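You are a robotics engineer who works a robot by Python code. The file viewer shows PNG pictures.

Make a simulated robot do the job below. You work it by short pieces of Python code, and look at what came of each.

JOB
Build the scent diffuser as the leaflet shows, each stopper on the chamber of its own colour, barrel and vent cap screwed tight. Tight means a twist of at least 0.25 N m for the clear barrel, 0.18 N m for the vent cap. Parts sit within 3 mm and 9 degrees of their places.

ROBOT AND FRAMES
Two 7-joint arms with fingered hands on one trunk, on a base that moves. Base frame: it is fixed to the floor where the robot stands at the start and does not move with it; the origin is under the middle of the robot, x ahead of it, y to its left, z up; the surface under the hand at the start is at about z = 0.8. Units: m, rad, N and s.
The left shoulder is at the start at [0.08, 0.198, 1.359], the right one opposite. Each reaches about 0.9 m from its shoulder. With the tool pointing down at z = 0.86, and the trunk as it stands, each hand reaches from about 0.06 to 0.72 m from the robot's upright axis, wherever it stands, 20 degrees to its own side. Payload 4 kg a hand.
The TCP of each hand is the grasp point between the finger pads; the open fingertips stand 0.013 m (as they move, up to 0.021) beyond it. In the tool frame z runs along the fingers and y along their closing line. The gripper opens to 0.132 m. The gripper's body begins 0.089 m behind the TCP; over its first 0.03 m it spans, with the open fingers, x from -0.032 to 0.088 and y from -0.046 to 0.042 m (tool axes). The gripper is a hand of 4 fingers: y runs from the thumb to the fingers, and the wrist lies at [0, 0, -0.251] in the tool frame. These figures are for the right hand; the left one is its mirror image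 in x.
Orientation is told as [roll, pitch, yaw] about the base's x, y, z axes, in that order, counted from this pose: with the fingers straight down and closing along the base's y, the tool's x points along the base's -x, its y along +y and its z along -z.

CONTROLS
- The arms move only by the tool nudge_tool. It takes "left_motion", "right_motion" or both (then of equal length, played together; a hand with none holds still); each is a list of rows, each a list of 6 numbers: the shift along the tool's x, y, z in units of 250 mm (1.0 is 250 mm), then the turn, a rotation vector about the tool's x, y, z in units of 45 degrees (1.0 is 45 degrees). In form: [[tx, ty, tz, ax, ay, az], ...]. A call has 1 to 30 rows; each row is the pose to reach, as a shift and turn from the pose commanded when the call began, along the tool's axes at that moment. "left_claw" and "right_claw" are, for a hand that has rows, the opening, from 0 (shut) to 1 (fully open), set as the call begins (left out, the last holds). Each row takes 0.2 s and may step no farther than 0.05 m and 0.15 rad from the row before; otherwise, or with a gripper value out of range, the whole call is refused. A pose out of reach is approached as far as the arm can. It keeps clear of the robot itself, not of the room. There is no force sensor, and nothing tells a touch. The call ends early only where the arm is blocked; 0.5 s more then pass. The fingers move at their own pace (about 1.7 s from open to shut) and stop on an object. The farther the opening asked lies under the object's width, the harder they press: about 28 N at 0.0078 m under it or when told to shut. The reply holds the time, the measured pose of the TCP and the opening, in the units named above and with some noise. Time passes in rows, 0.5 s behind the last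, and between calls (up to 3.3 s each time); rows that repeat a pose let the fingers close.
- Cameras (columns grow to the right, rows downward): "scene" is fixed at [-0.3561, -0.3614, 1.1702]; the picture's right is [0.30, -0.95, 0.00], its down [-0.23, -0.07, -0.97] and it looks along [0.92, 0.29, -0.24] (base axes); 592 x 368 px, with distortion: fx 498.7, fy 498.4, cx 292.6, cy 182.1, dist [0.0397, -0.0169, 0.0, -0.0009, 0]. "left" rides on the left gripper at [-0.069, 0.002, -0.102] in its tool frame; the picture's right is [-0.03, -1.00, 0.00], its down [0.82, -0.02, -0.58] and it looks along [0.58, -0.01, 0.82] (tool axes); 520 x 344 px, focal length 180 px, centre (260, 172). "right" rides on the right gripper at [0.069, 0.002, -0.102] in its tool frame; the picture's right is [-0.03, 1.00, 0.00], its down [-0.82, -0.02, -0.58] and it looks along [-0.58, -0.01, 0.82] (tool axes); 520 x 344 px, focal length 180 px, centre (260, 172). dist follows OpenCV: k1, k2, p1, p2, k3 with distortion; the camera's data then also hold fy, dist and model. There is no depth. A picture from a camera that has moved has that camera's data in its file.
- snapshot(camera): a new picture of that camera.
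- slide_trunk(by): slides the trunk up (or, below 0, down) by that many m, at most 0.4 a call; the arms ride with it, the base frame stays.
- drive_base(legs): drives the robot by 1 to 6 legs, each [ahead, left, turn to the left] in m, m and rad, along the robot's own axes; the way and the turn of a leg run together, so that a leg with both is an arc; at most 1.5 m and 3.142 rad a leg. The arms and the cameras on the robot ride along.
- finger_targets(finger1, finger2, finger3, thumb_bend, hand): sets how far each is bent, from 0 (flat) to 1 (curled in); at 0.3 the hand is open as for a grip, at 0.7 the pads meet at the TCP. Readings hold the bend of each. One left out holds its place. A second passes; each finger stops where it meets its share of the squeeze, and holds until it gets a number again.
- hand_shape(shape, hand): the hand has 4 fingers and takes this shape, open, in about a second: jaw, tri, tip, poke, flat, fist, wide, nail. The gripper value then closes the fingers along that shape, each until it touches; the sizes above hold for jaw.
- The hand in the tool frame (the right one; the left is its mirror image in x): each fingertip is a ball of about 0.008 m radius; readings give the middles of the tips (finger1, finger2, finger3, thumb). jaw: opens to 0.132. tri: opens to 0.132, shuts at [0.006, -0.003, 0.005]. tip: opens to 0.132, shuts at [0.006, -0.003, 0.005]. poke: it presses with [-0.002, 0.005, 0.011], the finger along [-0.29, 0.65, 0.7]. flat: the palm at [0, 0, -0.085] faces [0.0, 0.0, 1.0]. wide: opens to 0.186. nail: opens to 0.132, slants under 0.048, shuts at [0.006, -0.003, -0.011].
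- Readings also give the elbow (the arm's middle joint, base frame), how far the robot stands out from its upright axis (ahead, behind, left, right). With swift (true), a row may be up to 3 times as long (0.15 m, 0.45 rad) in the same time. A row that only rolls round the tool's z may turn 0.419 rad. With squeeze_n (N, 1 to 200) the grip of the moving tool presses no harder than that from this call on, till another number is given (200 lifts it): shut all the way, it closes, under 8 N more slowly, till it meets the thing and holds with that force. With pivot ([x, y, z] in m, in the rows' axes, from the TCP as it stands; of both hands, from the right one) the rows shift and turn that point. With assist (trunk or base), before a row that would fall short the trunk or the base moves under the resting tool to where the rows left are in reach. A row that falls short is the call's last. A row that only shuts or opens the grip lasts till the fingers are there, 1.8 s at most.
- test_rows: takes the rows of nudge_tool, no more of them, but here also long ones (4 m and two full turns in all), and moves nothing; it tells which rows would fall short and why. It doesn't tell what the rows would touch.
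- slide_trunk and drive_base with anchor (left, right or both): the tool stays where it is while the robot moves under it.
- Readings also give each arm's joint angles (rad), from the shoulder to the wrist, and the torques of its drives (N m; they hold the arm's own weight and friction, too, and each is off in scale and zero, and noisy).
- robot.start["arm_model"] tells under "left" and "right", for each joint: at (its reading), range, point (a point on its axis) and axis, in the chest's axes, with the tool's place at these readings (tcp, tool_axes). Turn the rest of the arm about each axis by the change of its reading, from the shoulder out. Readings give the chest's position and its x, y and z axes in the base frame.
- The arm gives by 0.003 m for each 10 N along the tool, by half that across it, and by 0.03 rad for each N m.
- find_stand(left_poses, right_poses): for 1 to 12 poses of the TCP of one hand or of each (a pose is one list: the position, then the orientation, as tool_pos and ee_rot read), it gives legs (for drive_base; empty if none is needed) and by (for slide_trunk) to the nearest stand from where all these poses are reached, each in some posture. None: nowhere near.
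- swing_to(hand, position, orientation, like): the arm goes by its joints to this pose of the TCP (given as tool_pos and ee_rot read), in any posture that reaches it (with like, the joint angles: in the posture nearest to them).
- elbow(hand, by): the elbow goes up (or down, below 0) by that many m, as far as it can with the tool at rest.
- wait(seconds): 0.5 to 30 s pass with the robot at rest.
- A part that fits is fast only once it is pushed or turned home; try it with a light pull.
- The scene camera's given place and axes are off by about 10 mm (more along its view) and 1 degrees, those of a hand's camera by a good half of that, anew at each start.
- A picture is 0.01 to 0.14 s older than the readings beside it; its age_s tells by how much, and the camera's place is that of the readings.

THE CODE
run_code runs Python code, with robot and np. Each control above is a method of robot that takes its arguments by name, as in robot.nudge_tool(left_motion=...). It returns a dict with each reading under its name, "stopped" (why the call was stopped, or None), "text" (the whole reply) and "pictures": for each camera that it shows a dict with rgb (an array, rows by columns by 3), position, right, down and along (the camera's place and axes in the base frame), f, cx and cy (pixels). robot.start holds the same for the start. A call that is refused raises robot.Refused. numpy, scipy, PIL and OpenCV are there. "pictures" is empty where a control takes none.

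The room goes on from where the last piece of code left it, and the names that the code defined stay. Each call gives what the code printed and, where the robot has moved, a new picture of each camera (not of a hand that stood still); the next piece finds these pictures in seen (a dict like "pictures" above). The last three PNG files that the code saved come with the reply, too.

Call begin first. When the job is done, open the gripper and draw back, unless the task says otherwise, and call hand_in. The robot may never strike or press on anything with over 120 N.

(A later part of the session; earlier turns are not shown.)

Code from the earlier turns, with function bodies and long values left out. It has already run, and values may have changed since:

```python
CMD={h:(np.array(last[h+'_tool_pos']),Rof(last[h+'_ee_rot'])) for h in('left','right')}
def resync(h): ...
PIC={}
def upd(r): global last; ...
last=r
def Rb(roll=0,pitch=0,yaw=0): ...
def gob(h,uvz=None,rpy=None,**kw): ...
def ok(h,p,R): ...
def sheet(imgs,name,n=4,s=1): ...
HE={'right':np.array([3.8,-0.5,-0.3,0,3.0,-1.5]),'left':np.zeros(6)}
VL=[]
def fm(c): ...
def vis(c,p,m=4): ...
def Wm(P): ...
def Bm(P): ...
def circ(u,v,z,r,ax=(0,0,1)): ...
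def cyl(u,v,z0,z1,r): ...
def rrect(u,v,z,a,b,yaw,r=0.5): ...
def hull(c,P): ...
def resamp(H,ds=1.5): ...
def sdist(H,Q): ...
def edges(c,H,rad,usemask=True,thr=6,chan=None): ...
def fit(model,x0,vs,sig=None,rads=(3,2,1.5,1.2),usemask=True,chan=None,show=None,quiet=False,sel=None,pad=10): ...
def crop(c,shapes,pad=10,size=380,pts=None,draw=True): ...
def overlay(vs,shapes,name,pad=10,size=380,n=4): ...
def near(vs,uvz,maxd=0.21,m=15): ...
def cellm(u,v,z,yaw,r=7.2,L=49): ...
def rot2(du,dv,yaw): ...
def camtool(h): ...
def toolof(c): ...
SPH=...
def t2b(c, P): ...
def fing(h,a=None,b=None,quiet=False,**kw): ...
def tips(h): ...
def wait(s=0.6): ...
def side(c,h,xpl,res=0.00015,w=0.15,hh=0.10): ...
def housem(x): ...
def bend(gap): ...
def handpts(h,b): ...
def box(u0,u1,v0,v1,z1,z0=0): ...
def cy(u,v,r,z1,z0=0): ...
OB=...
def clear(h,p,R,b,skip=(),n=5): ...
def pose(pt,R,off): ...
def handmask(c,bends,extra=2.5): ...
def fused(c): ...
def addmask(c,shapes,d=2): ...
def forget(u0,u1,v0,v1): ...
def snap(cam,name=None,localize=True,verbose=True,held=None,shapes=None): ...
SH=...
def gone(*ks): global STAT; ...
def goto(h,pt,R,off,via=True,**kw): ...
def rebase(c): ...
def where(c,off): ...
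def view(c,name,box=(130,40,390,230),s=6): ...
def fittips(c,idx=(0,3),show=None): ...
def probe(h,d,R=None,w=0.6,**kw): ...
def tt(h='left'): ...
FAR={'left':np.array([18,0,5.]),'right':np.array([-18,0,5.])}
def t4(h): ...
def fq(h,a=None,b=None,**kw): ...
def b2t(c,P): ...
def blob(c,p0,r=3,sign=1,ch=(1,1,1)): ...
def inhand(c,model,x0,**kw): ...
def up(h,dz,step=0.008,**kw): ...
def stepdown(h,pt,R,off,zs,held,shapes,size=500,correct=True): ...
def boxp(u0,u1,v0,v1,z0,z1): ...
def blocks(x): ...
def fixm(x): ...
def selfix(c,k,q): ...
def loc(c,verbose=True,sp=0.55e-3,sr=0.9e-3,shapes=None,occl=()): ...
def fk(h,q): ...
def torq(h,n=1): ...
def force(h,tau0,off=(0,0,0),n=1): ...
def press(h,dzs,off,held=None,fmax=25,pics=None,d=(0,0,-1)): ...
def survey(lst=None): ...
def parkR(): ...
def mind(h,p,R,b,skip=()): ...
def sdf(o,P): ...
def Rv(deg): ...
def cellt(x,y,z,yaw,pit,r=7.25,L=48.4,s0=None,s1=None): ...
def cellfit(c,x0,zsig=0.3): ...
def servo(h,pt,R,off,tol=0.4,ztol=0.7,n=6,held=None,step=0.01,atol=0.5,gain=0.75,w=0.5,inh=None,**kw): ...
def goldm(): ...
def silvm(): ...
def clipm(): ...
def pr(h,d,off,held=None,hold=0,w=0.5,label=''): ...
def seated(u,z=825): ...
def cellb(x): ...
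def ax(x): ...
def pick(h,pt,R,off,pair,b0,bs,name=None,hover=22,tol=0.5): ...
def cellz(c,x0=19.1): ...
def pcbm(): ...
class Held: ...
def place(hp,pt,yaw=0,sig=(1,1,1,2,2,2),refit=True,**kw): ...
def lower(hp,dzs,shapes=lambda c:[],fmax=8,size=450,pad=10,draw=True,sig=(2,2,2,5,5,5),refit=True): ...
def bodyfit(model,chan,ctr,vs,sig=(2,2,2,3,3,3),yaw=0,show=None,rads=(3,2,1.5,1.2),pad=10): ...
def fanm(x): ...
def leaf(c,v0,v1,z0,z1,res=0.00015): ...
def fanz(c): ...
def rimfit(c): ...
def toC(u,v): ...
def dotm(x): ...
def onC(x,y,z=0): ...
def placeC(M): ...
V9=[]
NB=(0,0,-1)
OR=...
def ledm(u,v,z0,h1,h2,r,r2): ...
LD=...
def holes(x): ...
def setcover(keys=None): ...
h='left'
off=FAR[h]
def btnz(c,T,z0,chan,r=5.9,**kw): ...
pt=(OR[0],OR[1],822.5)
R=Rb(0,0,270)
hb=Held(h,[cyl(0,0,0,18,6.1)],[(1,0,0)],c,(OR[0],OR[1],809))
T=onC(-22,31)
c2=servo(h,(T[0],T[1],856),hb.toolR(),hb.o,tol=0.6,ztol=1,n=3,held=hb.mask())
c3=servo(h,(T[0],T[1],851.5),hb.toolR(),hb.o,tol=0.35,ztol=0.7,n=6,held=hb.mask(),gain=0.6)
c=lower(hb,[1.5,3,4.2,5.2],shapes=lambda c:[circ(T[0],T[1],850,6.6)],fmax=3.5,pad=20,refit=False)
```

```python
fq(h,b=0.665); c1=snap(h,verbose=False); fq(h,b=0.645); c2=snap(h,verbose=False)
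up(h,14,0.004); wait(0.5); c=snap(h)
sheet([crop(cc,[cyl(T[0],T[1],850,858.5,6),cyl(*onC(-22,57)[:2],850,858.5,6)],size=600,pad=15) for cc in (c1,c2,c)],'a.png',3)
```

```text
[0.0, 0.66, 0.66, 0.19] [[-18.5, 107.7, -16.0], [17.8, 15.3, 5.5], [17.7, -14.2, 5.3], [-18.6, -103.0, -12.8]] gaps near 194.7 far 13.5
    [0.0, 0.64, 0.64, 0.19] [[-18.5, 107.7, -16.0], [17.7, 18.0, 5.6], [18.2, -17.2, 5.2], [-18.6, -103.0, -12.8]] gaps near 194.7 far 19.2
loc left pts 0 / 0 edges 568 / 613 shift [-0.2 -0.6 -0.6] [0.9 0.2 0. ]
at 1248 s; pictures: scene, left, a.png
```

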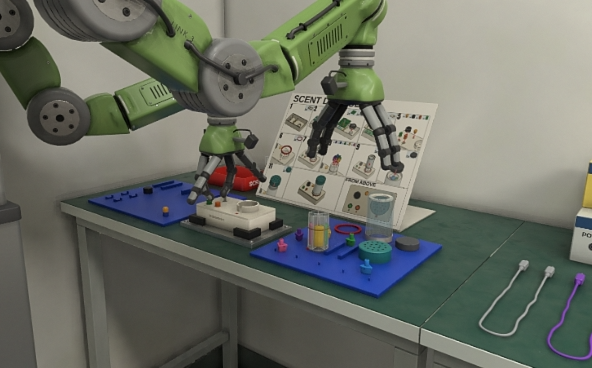

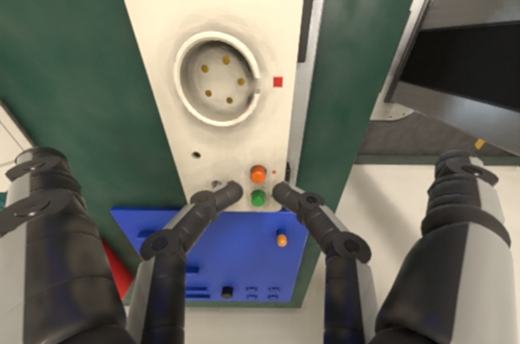

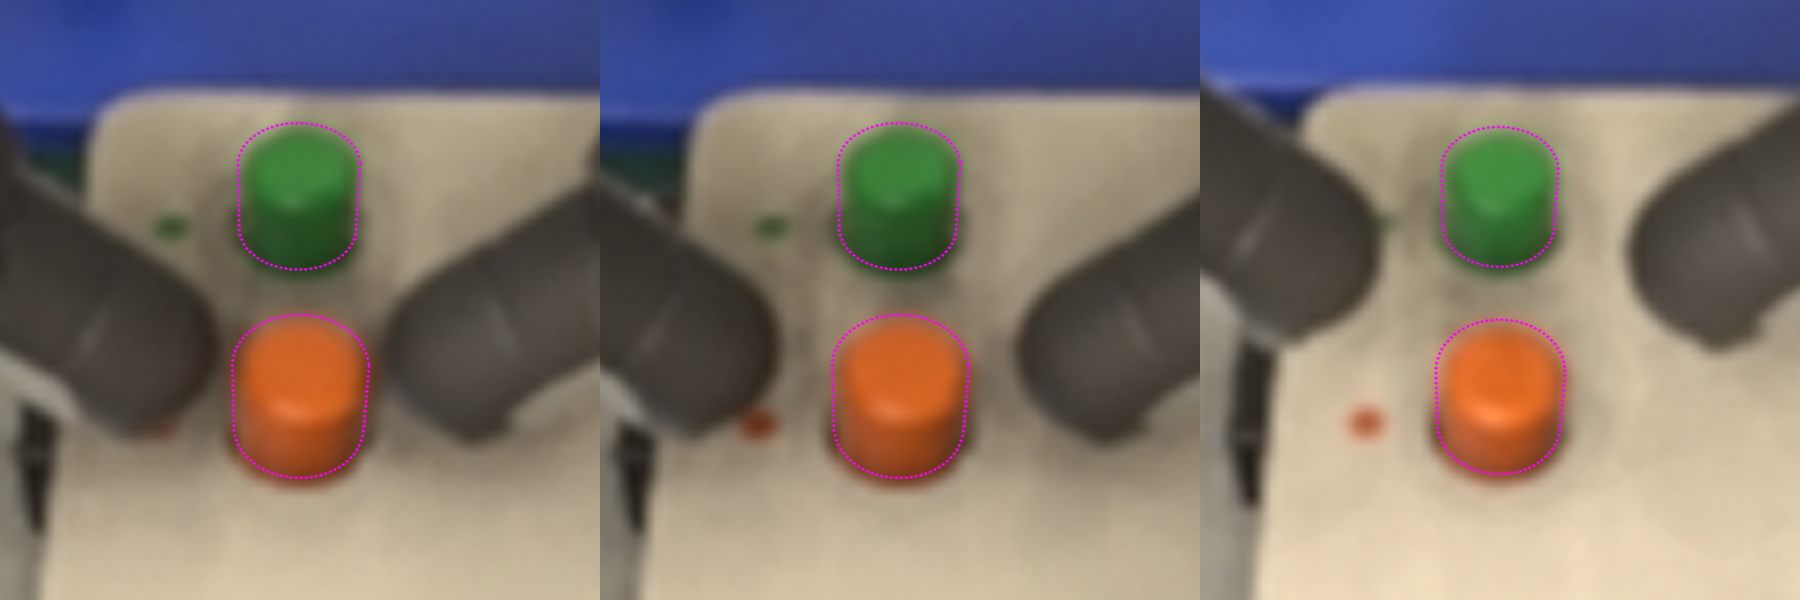

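```python
for b in (0.67,0.69,0.708): fq(h,b=b)
c=servo(h,(T[0]-0.5,T[1],872),Rb(0,0,270),off,tol=0.5,ztol=1,n=4)
c=press(h,[5,7,9,11,13],off,fmax=12,pics=lambda c:[cyl(T[0],T[1],850,858.5,6)])
up(h,12,0.003); up(h,25,0.01)
OB['orangeb']=cy(T[0],T[1],6,859)
fq(h,b=0.63)
LD=fit(lambda x:[ledm(*x)],LD,near(VL,(460.6,416.6,820),0.25)[:8]+V9[:1],sig=[1,1,2,2,2,1,1],chan=(1,1,0),show='b.png',pad=6)
SH['led']=(ledm(*LD),(1,1,0))
```

```text
[0.0, 0.67, 0.67, 0.19] [[-18.5, 107.7, -16.0], [18.1, 13.7, 5.2], [18.7, -13.3, 4.9], [-18.6, -103.0, -12.8]] gaps near 194.7 far 11.0
    [0.0, 0.69, 0.69, 0.2] [[-18.5, 107.7, -16.0], [18.8, 9.7, 5.0], [17.9, -10.5, 5.1], [-18.6, -103.0, -12.8]] gaps near 194.7 far 4.2
    [0.0, 0.7, 0.7, 0.21] [[-18.5, 107.7, -16.0], [17.9, 8.0, 4.9], [17.8, -8.4, 4.6], [-18.6, -103.0, -12.8]] gaps near 194.7 far 0.4
  servo err [-0.31  1.29  0.22] [ 0.37 -0.02 -0.13]
  servo err [-0.27  0.25 -0.39] [ 0.34 -0.03 -0.08]
dz 5 pt [492.6 282.7 867.3] defl [0.5 0.8 0.4] F [ 0. -0. -0.] tips [[108.0, -16.0], [8.0, 5.0], [-8.0, 5.0], [-103.0, -13.0]]
dz 7 pt [492.5 281.7 866.4] defl [ 0.5 -0.2  1.4] F [0. 1. 2.] tips [[108.0, -16.0], [8.0, 5.0], [-9.0, 5.0], [-103.0, -13.0]]
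dz 9 pt [492.9 281.7 865.7] defl [ 0.9 -0.2  2.8] F [-1.  1.  7.] tips [[108.0, -16.0], [8.0, 5.0], [-8.0, 4.0], [-103.0, -13.0]]
dz 11 pt [493.2 281.3 865.5] defl [ 1.2 -0.5  4.5] F [-1.  2. 13.] tips [[108.0, -16.0], [7.0, 5.0], [-8.0, 4.0], [-103.0, -13.0]]
    [0.0, 0.64, 0.65, 0.2] [[-18.5, 107.7, -16.0], [17.7, 17.9, 4.9], [18.1, -17.1, 5.6], [-18.6, -103.0, -12.8]] gaps near 194.7 far 19.0
fit [460.27 416.4  817.59   9.2   11.64   6.03   3.85] n 296 med 0.24
at 1262 s; pictures: scene, left, a.png, b.png
```

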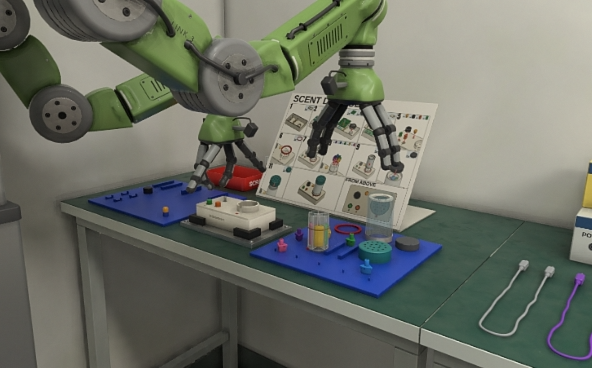

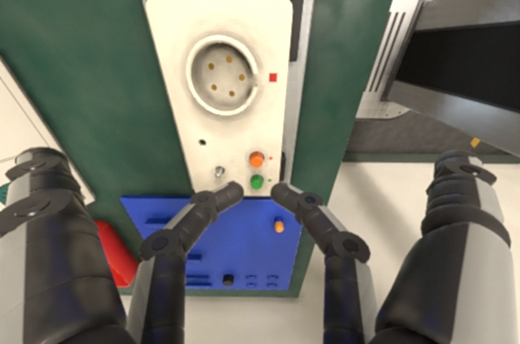

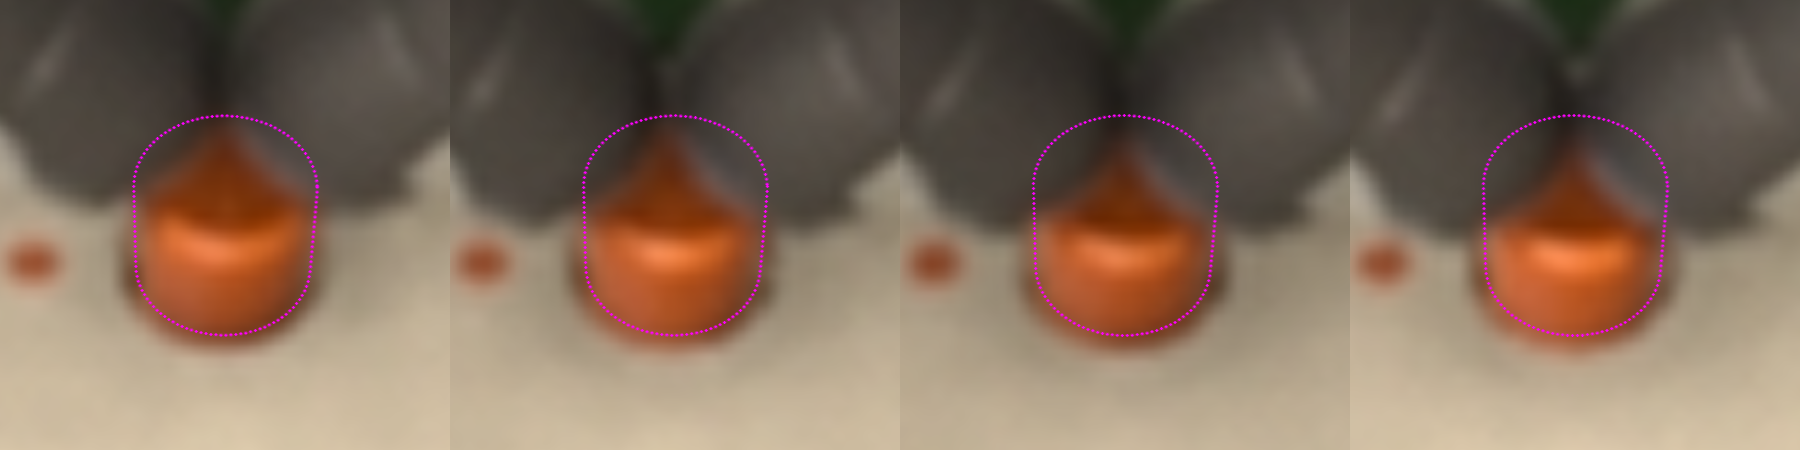

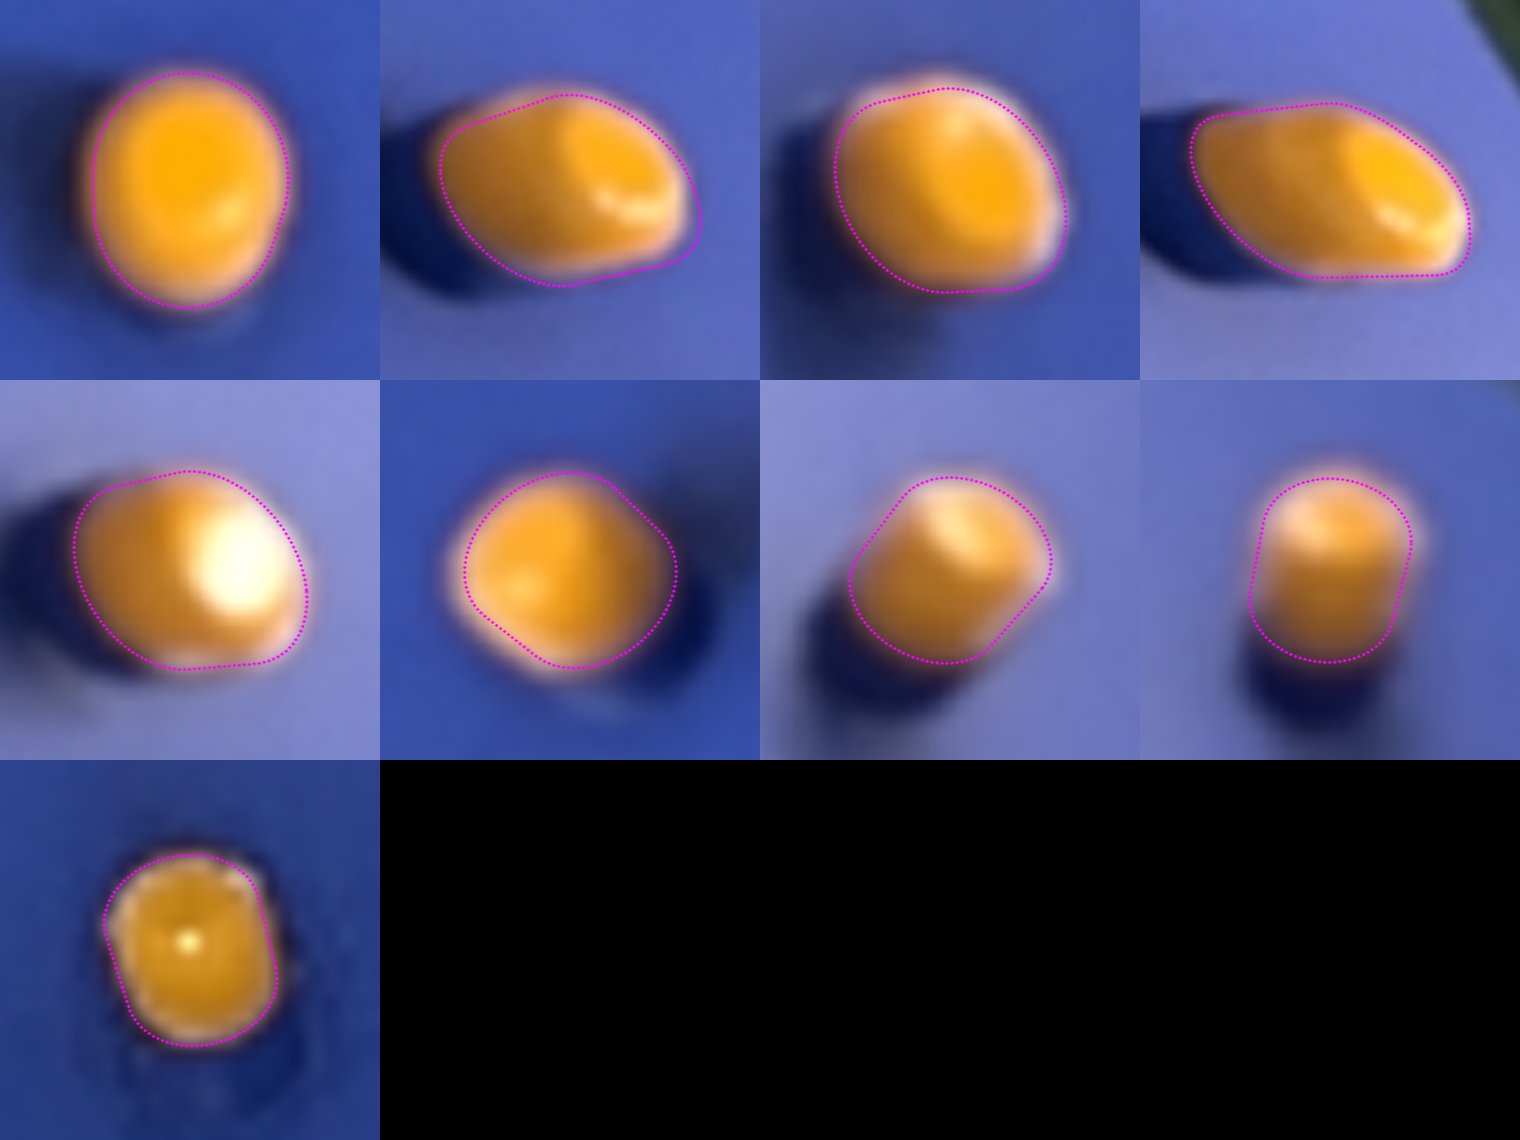

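```python
print([k for k in last.keys()])
def trunk(dz):
    r=upd(robot.slide_trunk(by=dz*1e-3))
    for hh_ in ('left','right'): CMD[hh_]=(CMD[hh_][0]+[0,0,dz*1e-3],CMD[hh_][1])
    return r
wait(0.5); c=snap(h,verbose=False); p0=where(c,off); q0=np.array(last['left_joint angles']); print(p0)
for dz in (-1,-1,-2,-2,6):
    r=trunk(dz); c=snap(h,verbose=False); print(dz,np.round(where(c,off)-p0,2),np.round(np.array(last['left_joint angles'])-q0,4),[ (k,last[k]) for k in last if 'chest' in k and 'axes' not in k],r.get('stopped'))
print(r['text'][:400])
```

```text
['stopped', 'text', 'clock', 'left_tool_pos', 'left_ee_rot', 'left_grip_width', 'left_shape', 'left_bend', 'left_fingertips', 'left_joint angles', 'left_joint torques', 'left_elbow', 'right_tool_pos', 'right_ee_rot', 'right_grip_width', 'right_shape', 'right_bend', 'right_fingertips', 'right_joint angles', 'right_joint torques', 'right_elbow', 'trunk travel left (down, up)', 'robot x, y, heading', 'stands out', 'chest position', 'chest axes', 'pictures']
[491.0919 281.7971 896.7925]
-1 [ 0.19  0.26 -0.51] [ 0.001  0.002 -0.003  0.     0.004 -0.005  0.001] [('chest position', [0.1445, 0.1839, 1.3836])] None
-1 [-0.07  0.18 -1.2 ] [ 0.     0.002 -0.005  0.002  0.005 -0.009  0.007] [('chest position', [0.1445, 0.1839, 1.3836])] None
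-2 [-0.26  0.1  -3.5 ] [ 0.     0.005 -0.014  0.006  0.007 -0.01   0.008] [('chest position', [0.1443, 0.1853, 1.3814])] None
-2 [ 0.18  0.39 -5.16] [ 0.001  0.007 -0.016  0.009  0.005 -0.007  0.003] [('chest position', [0.1455, 0.1845, 1.3796])] None
6 [-0.19  0.72 -0.11] [ 0.001 -0.002  0.002 -0.005  0.012 -0.016  0.01 ] [('chest position', [0.1447, 0.1851, 1.3858])] None
clock: 1265.9
left_tool_pos: [0.5502, 0.0893, 0.9026]
left_ee_rot: [0.001, 0.007, -1.904]
left_grip_width: 0.1948
left_shape: fingers
left_bend: [0.0, 0.63, 0.63, 0.18]
left_fingertips: [[-0.0185, 0.1077, -0.016], [0.018, 0.0195, 0.0048], [0.0174, -0.0193, 0.0045], [-0.0186, -0.103, -0.0128]]
left_joint angles: [-0.428, -0.037, 0.309, 1.712, 2.047, 2.628, 2.487]
left_joint torques: [-0.19, 8.49, 9
at 1266 s; pictures: scene
```

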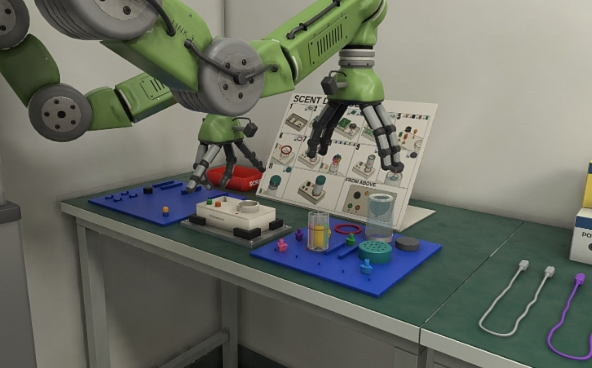

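```python
resync('left'); resync('right')
gob('left',(0.555,0.60,0.93),(0,0,270),quiet=True)
h='right'; off=FAR[h]; R=Rb(0,0,90); pt=(LD[0],LD[1],824)
fing(h,0.0,0.55,quiet=True)
gob(h,(0.53,0.15,0.97),(0,0,30),quiet=True); gob(h,(0.51,0.27,0.93),(0,0,90),quiet=True)
fq(h,b=0.6); wait(1); fq(h,b=0.63)
print(mind(h,*pose(pt,R,off),[0,0.63,0.63,0],skip=('led',)))
assert ok(h,*pose((pt[0],pt[1],890),R,off)); goto(h,(pt[0],pt[1],890),R,off,step=0.03)
assert ok(h,*pose(pt,R,off))
goto(h,(pt[0],pt[1],860),R,off,step=0.02)
c=servo(h,(pt[0],pt[1],844),R,off,tol=1.0,ztol=1.5,n=3); c1=c
c=servo(h,pt,R,off,tol=0.35,n=7,gain=0.6,step=0.005); t4(h); PIC['pre']=c
sheet([crop(cc,[SH['led'][0]],size=700,pad=20) for cc in (c1,c)],'a.png',2)
```

```text
[0.0, 0.6, 0.6, 0.27] [[17.9, 103.8, -12.5], [-18.5, 24.4, 5.3], [-18.8, -23.8, 5.2], [17.6, -98.7, -9.8]] gaps near 186.5 far 32.2
    [0.0, 0.63, 0.63, 0.29] [[17.9, 103.8, -12.5], [-18.1, 19.8, 4.9], [-18.6, -19.5, 5.1], [17.6, -98.7, -9.8]] gaps near 186.5 far 23.3
(4.7, 'mat', 'f2nail')
  servo err [3.07 1.79 1.48] [-0.29 -0.17 -0.31]
  servo err [-0.66 -0.41 -1.  ] [-0.32 -0.07 -0.29]
  servo err [ 0.07 -0.48 -0.46] [-0.35 -0.1  -0.32]
  servo err [ 0.08 -0.37 -0.41] [-0.35 -0.1  -0.32]
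  servo err [-0.66  0.84 -0.4 ] [-0.33 -0.1  -0.33]
  servo err [-0.54 -0.6   0.21] [-0.31 -0.12 -0.31]
  servo err [ 1.03  0.11 -1.1 ] [-0.35 -0.14 -0.3 ]
  servo err [-0.07 -0.87  1.1 ] [-0.31 -0.11 -0.32]
  servo err [-0.59 -0.55  0.35] [-0.35 -0.13 -0.3 ]
    [0.0, 0.63, 0.63, 0.3] [[17.9, 103.8, -12.5], [-18.1, 19.8, 4.9], [-18.6, -19.5, 5.1], [17.6, -98.7, -9.8]] gaps near 186.5 far 23.3
at 1290 s; pictures: scene, right, left, a.png
```

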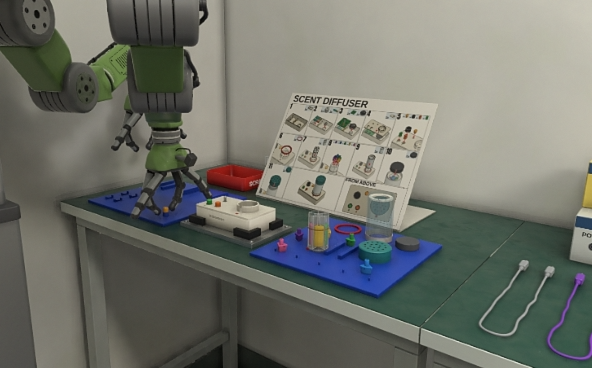

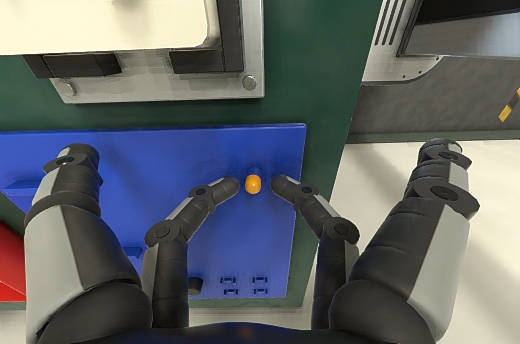

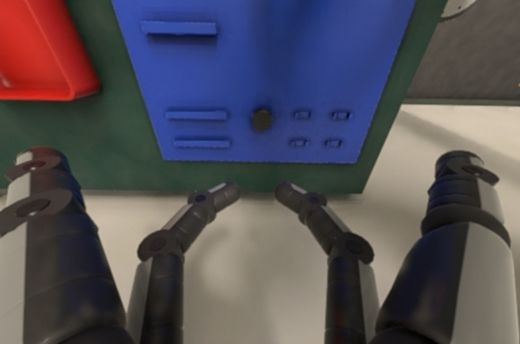

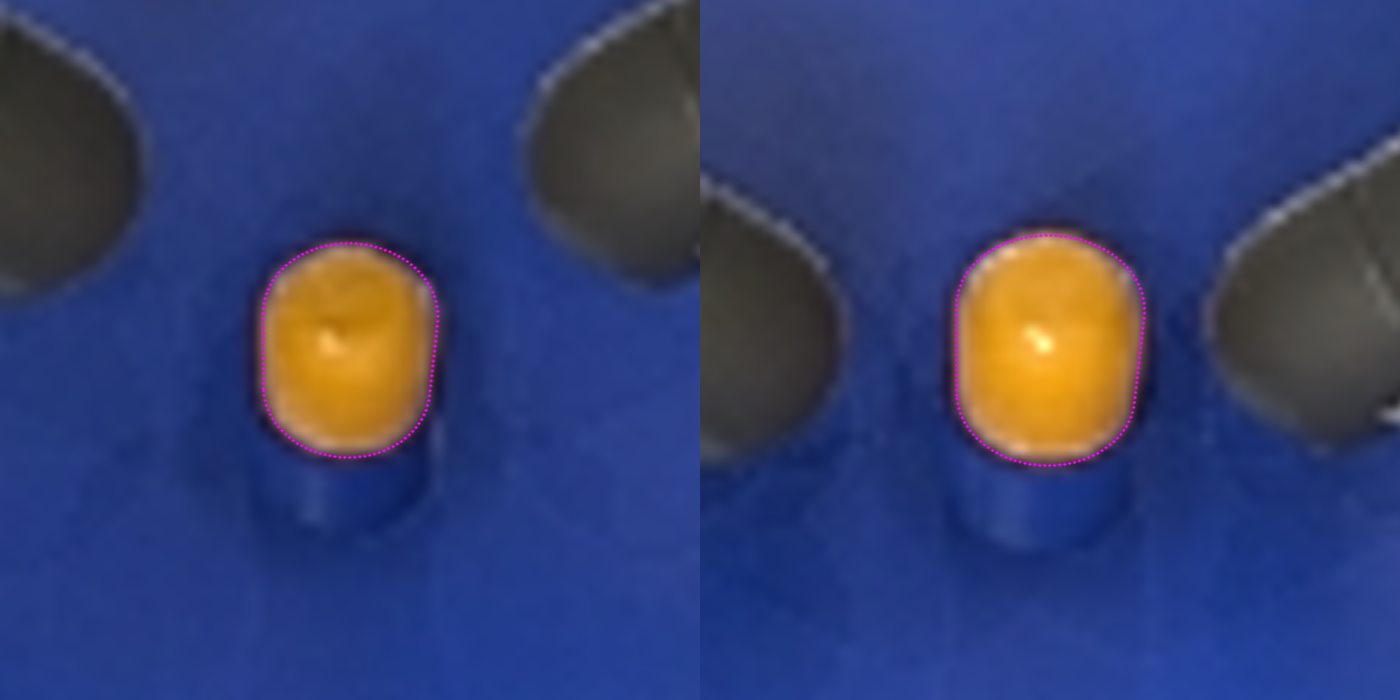

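```python
print(HE)
sheet([crop(c,[t2b(c,SPH*8+t) if SPH.max()<=1.01 else t2b(c,SPH+t) for t in c['tips'][1:3]],size=900,pad=8)],'a.png',1)
```

```text
{'right': array([ 4.642 , -0.2001, -0.4484, -0.9664,  2.9091, -1.4968]), 'left': array([  3.0759,  -3.8983,   8.3613,   6.9146, -12.2214,   5.72  ])}
at 1290 s; pictures: a.png
```

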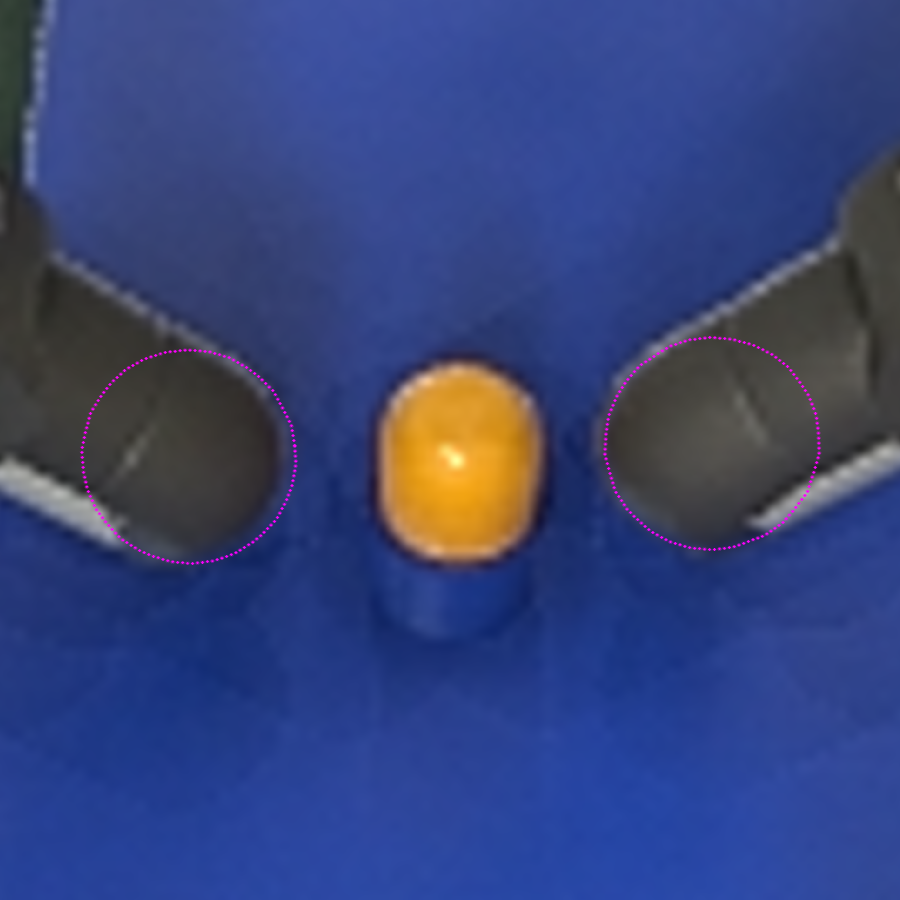

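```python
def seenmid(c,h):
    t=fittips(c,(1,2)); return np.array([FAR[h][0],t[:,1].mean(),5.])
off=seenmid(c,h); print(off)
c=servo(h,pt,R,off,tol=0.45,ztol=0.9,n=8,gain=0.6,step=0.005); PIC['pre']=c
fq(h,b=0.648); c1=snap(h,verbose=False); o1=seenmid(c1,h); print(np.round(where(c1,o1)-pt,2))
sheet([crop(cc,[SH['led'][0]],size=700,pad=20) for cc in (c,c1)],'a.png',2)
```

```text
tips seen [[-18.0, 20.8, 4.9], [-18.8, -18.9, 5.1]]
[-18.       0.9497   5.    ]
  servo err [-0.71 -0.81  0.05] [-0.3  -0.1  -0.35]
  servo err [-0.17  0.02 -1.13] [-0.28 -0.07 -0.33]
  servo err [-0.62  1.45 -1.15] [-0.28 -0.12 -0.32]
  servo err [-0.84  0.11  0.63] [-0.34 -0.14 -0.29]
  servo err [ 0.09 -0.03  0.5 ] [-0.3  -0.09 -0.32]
    [0.0, 0.64, 0.64, 0.3] [[17.9, 103.8, -12.5], [-19.0, 18.3, 4.7], [-17.6, -17.1, 4.7], [17.6, -98.7, -9.8]] gaps near 186.5 far 19.4
tips seen [[-17.9, 18.9, 4.7], [-18.1, -17.4, 4.7]]
[ 0.3  -0.03  0.49]
at 1297 s; pictures: scene, a.png
```

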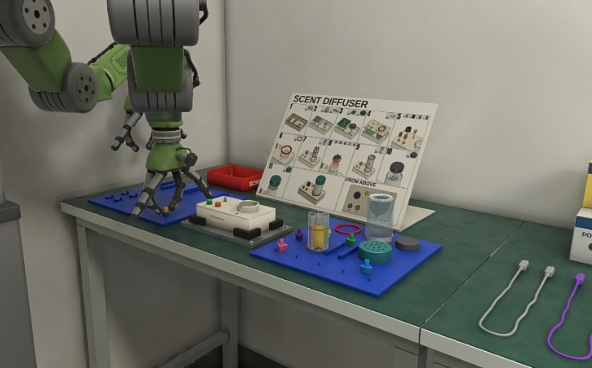

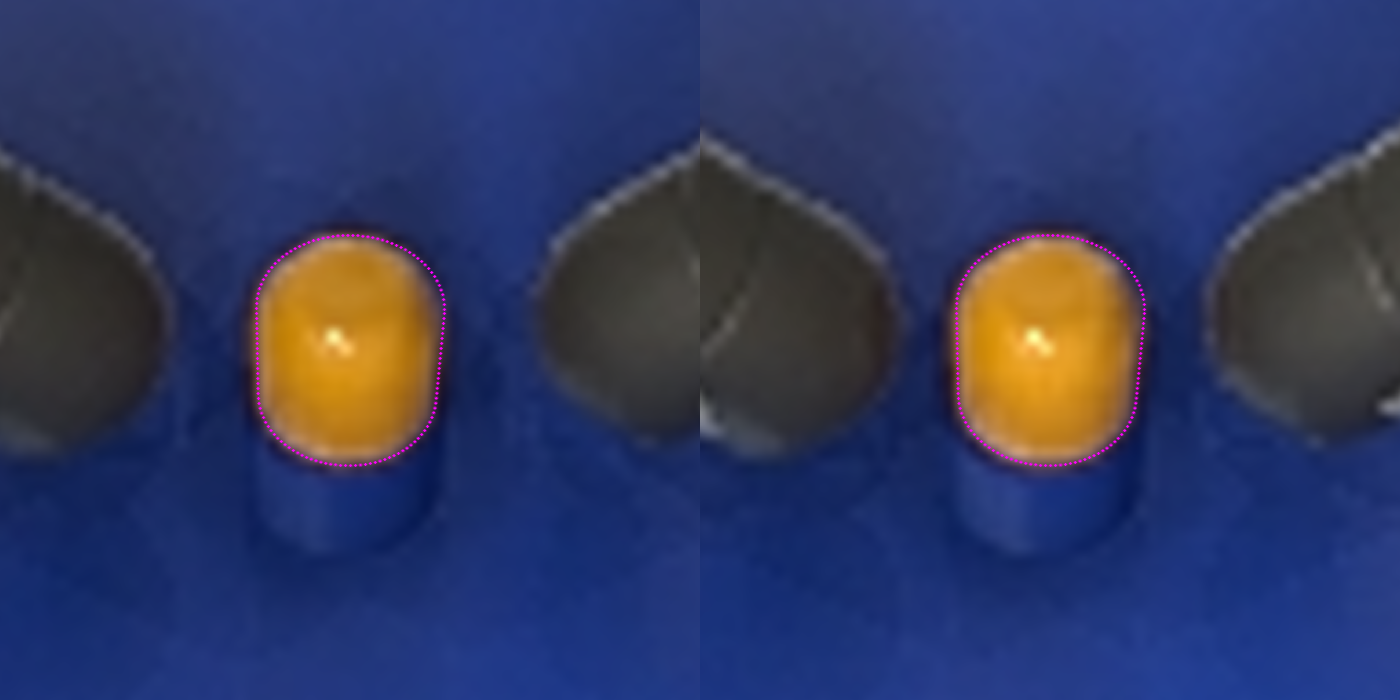

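```python
for b in (0.658,0.667,0.676,0.684,0.69): fq(h,b=b)
c0=snap(h,verbose=False)
LM=[ledm(0,0,0,9.2,11.64,6.03,3.85)]
hl=Held(h,LM,[(1,1,0)],c0,(LD[0],LD[1],LD[2])); print(hl.o); hl.update(c0,usemask=False,sig=(.5,.3,.2,1,1,1),apply=False)
gone('led')
cs=[c0]; tau0=torq(h,2)
for dz in (3,3,4):
    trunk(dz); wait(0.5); c=snap(h,verbose=False,held=hl.mask()); cs.append(c); print(np.round(where(c,hl.o),2),np.round(force(h,tau0,off),1))
sheet([crop(cc,[t2b(cc,P) for P in hl.pts()]+[t2b(cc,(cyl(0,0,-8,0,2.7)@hl.R.T+hl.o))],size=450,pad=16) for cc in cs],'a.png',4)
```

```text
[0.0, 0.65, 0.65, 0.3] [[17.9, 103.8, -12.5], [-16.8, 16.3, 5.1], [-17.3, -17.0, 4.3], [17.6, -98.7, -9.8]] gaps near 186.5 far 17.3
    [0.0, 0.66, 0.66, 0.3] [[17.9, 103.8, -12.5], [-17.6, 14.9, 5.5], [-18.4, -15.5, 4.1], [17.6, -98.7, -9.8]] gaps near 186.5 far 14.4
    [0.0, 0.67, 0.67, 0.3] [[17.9, 103.8, -12.5], [-17.8, 13.2, 5.3], [-17.3, -13.6, 5.3], [17.6, -98.7, -9.8]] gaps near 186.5 far 10.8
    [0.0, 0.68, 0.67, 0.3] [[17.9, 103.8, -12.5], [-17.6, 12.2, 7.0], [-17.7, -11.5, 7.3], [17.6, -98.7, -9.8]] gaps near 186.5 far 7.7
    [0.0, 0.67, 0.68, 0.3] [[17.9, 103.8, -12.5], [-17.6, 12.2, 7.0], [-17.9, -12.6, 4.8], [17.6, -98.7, -9.8]] gaps near 186.5 far 8.9
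[-17.8201   0.5048  12.2268]
fit [ 0.13 -0.05 -0.04  0.1   0.21 -0.  ] n 31 med 0.23
[460.17 417.01 820.06] [-0.3 -1.3 -0.4]
[459.81 416.71 823.56] [-0.8 -0.9 -0.1]
[460.08 417.16 827.15] [ 0.3 -0.5 -0.9]
at 1305 s; pictures: scene, right, left, a.png
```

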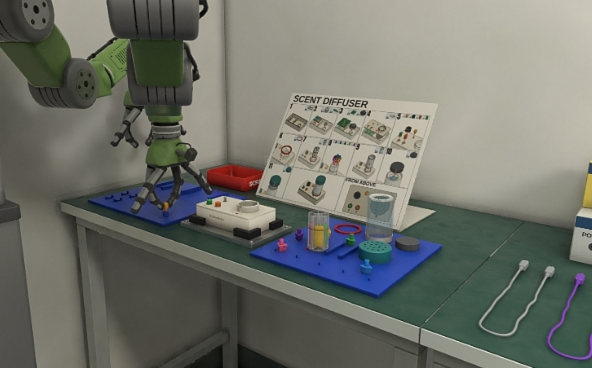

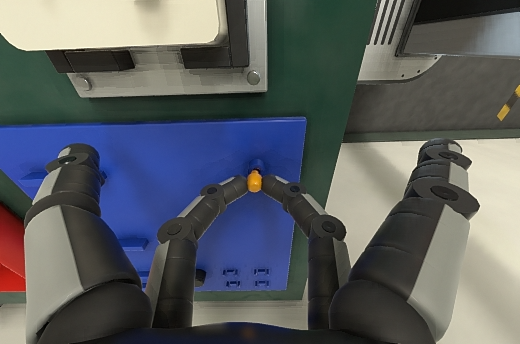

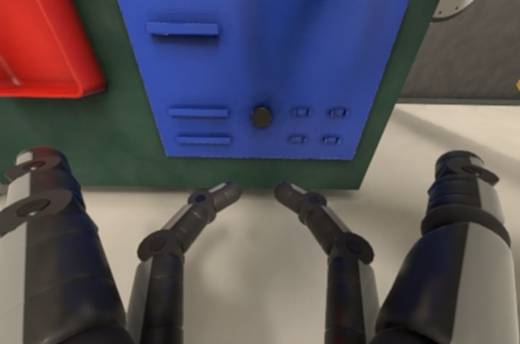

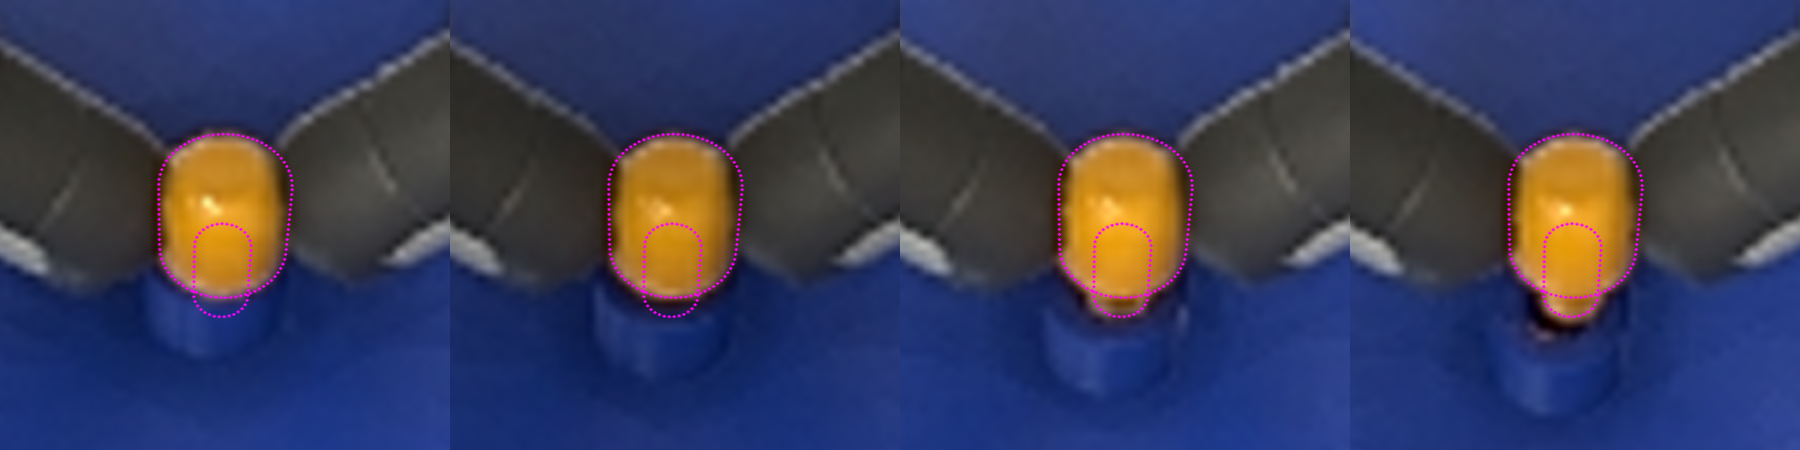

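```python
up(h,70,0.015)
T=onC(26,16); print(T)
hl.model=[LM[0],cyl(0,0,-8.2,0,2.8)]; hl.chan=[NB,NB]
goto(h,(T[0],T[1],890),hl.toolR(),hl.o,step=0.025)
print(mind(h,*pose((T[0],T[1],853),hl.toolR(),hl.o),[0,0.67,0.67,0],skip=('cov','wF')))
c1=servo(h,(T[0],T[1],868),hl.toolR(),hl.o,tol=0.8,ztol=1,n=3,held=hl.mask())
c2=servo(h,(T[0],T[1],862),hl.toolR(),hl.o,tol=0.5,ztol=1,n=3,held=hl.mask())
sheet([crop(cc,[t2b(cc,P) for P in hl.pts()]+[circ(T[0],T[1],850,3.2)],size=800,pad=10,draw=d) for d in (True,False) for cc in (c1,c2)],'a.png',2)
```

```text
[540.7518 267.0085 850.    ]
(16.3, 'orangeb', 'f2m')
  servo err [-0.36 -0.73 -0.19] [-0.02 -0.05 -0.02]
  servo err [ 0.08  0.47 -0.77] [-0.   -0.01 -0.  ]
at 1311 s; pictures: scene, right, a.png
```

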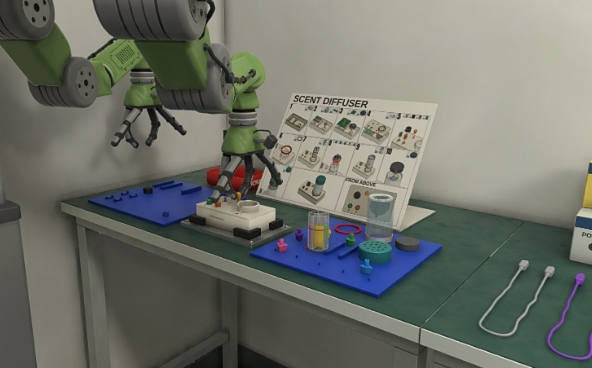

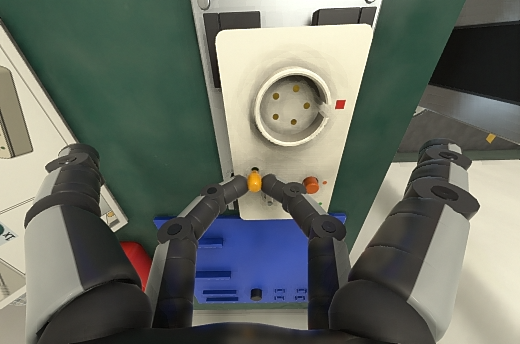

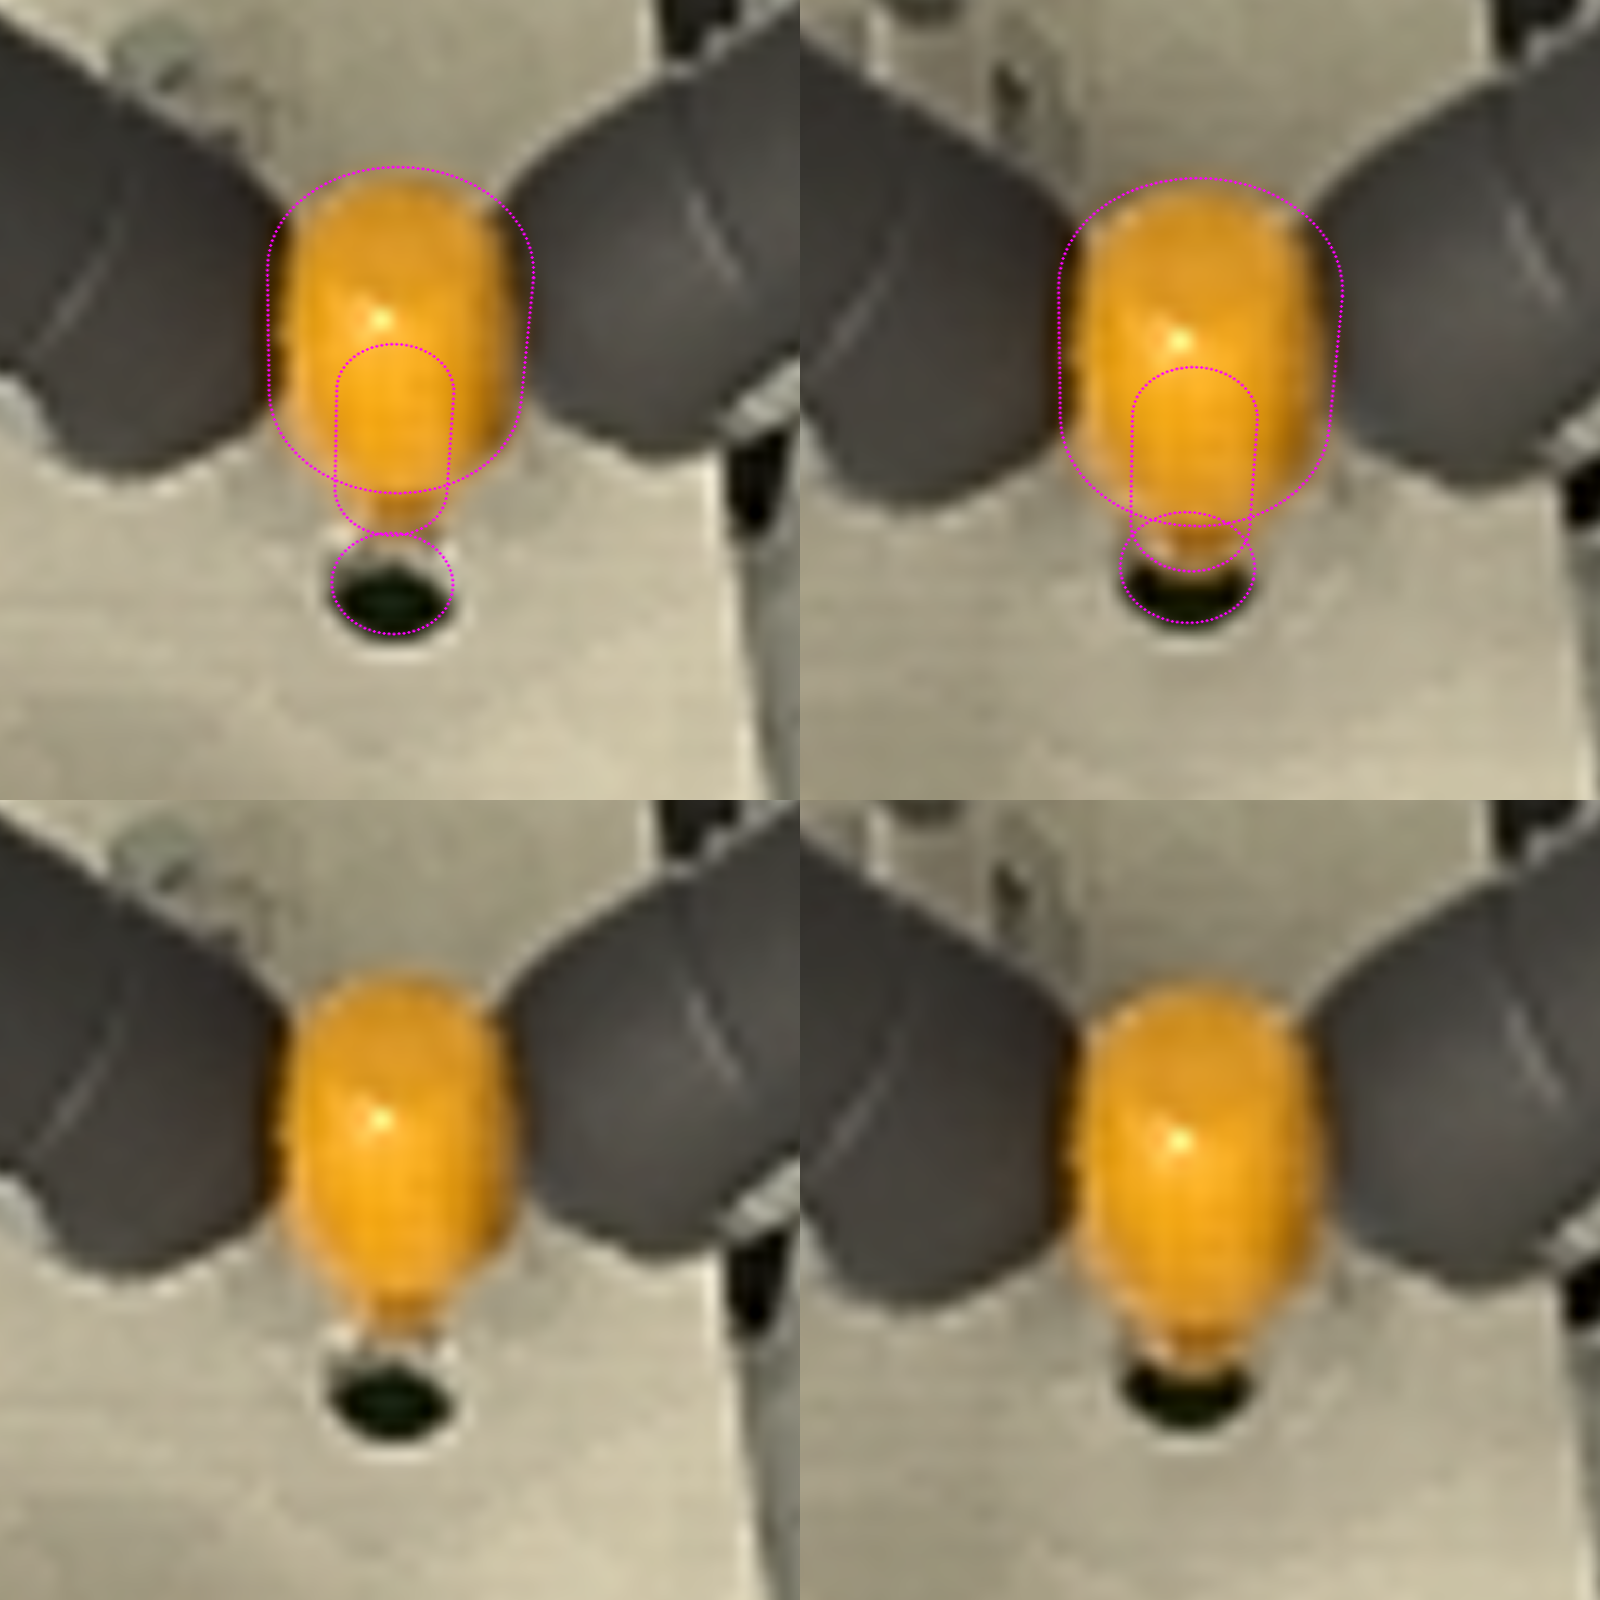

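```python
def tlower(hp,dzs,shapes=lambda c:[],fmax=4,size=450,pad=10,draw=True,stop=None):
    h=hp.h; tau0=torq(h,2); ims=[]
    for dz in dzs:
        r=trunk(-dz); wait(0.5)
        c=snap(h,verbose=False,held=hp.mask()); F=force(h,tau0,hp.o)
        print('dz',dz,'defl',np.round(Bm(toolof(c)[0]-CMD[h][0]),1),'F',np.round(F,1),end=' '); hp.state(c)
        ims.append(crop(c,[t2b(c,P) for P in hp.pts()]+shapes(c),size=size,pad=pad,draw=draw))
        if np.linalg.norm(F)>fmax or r.get('stopped') or (stop and stop(c)): break
    sheet(ims,'a.png',min(4 if size<=450 else 3,len(ims))); return c
T2=T+[0,-0.2,0]
c=servo(h,(T2[0],T2[1],859.6),hl.toolR(),hl.o,tol=0.3,ztol=0.7,n=9,held=hl.mask(),gain=0.6); print(c['good'])
if c['good']:
    c=tlower(hl,[1.5,1.5,1.5,1.2],shapes=lambda c:[circ(T[0],T[1],850,3.2)],fmax=3,stop=lambda c:np.abs(where(c,hl.o)-T2)[:2].max()>0.9)
```

```text
servo err [-0.55  0.43 -0.11] [ 0.04 -0.01  0.  ]
  servo err [-0.52  0.39 -0.05] [ 0.04 -0.02 -0.  ]
  servo err [0.03 0.55 0.39] [-0.01 -0.01  0.01]
  servo err [0.02 0.53 0.36] [-0.   -0.    0.01]
  servo err [0.8  0.09 0.67] [-0.01  0.03  0.02]
  servo err [ 0.16 -0.17 -0.07] [0.   0.02 0.  ]
True
dz 1.5 defl [ 0.2  0.4 -0.4] F [-0.6  0.1  0.5] part at [541.05 267.14 857.68] rot [0.   0.03 0.03]
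dz 1.5 defl [-0.3  0.2 -0.2] F [0.6 0.4 0.6] part at [540.53 266.9  856.38] rot [0.07 0.01 0.  ]
dz 1.5 defl [-0.2  0.5  0.4] F [-0.1 -0.3  2.3] part at [540.61 267.28 855.51] rot [ 0.15 -0.02  0.02]
dz 1.2 defl [-0.1  0.9  0.7] F [-0.2  0.   2.9] part at [540.77 267.68 854.61] rot [ 0.09 -0.02  0.02]
at 1322 s; pictures: scene, right, left, a.png
```

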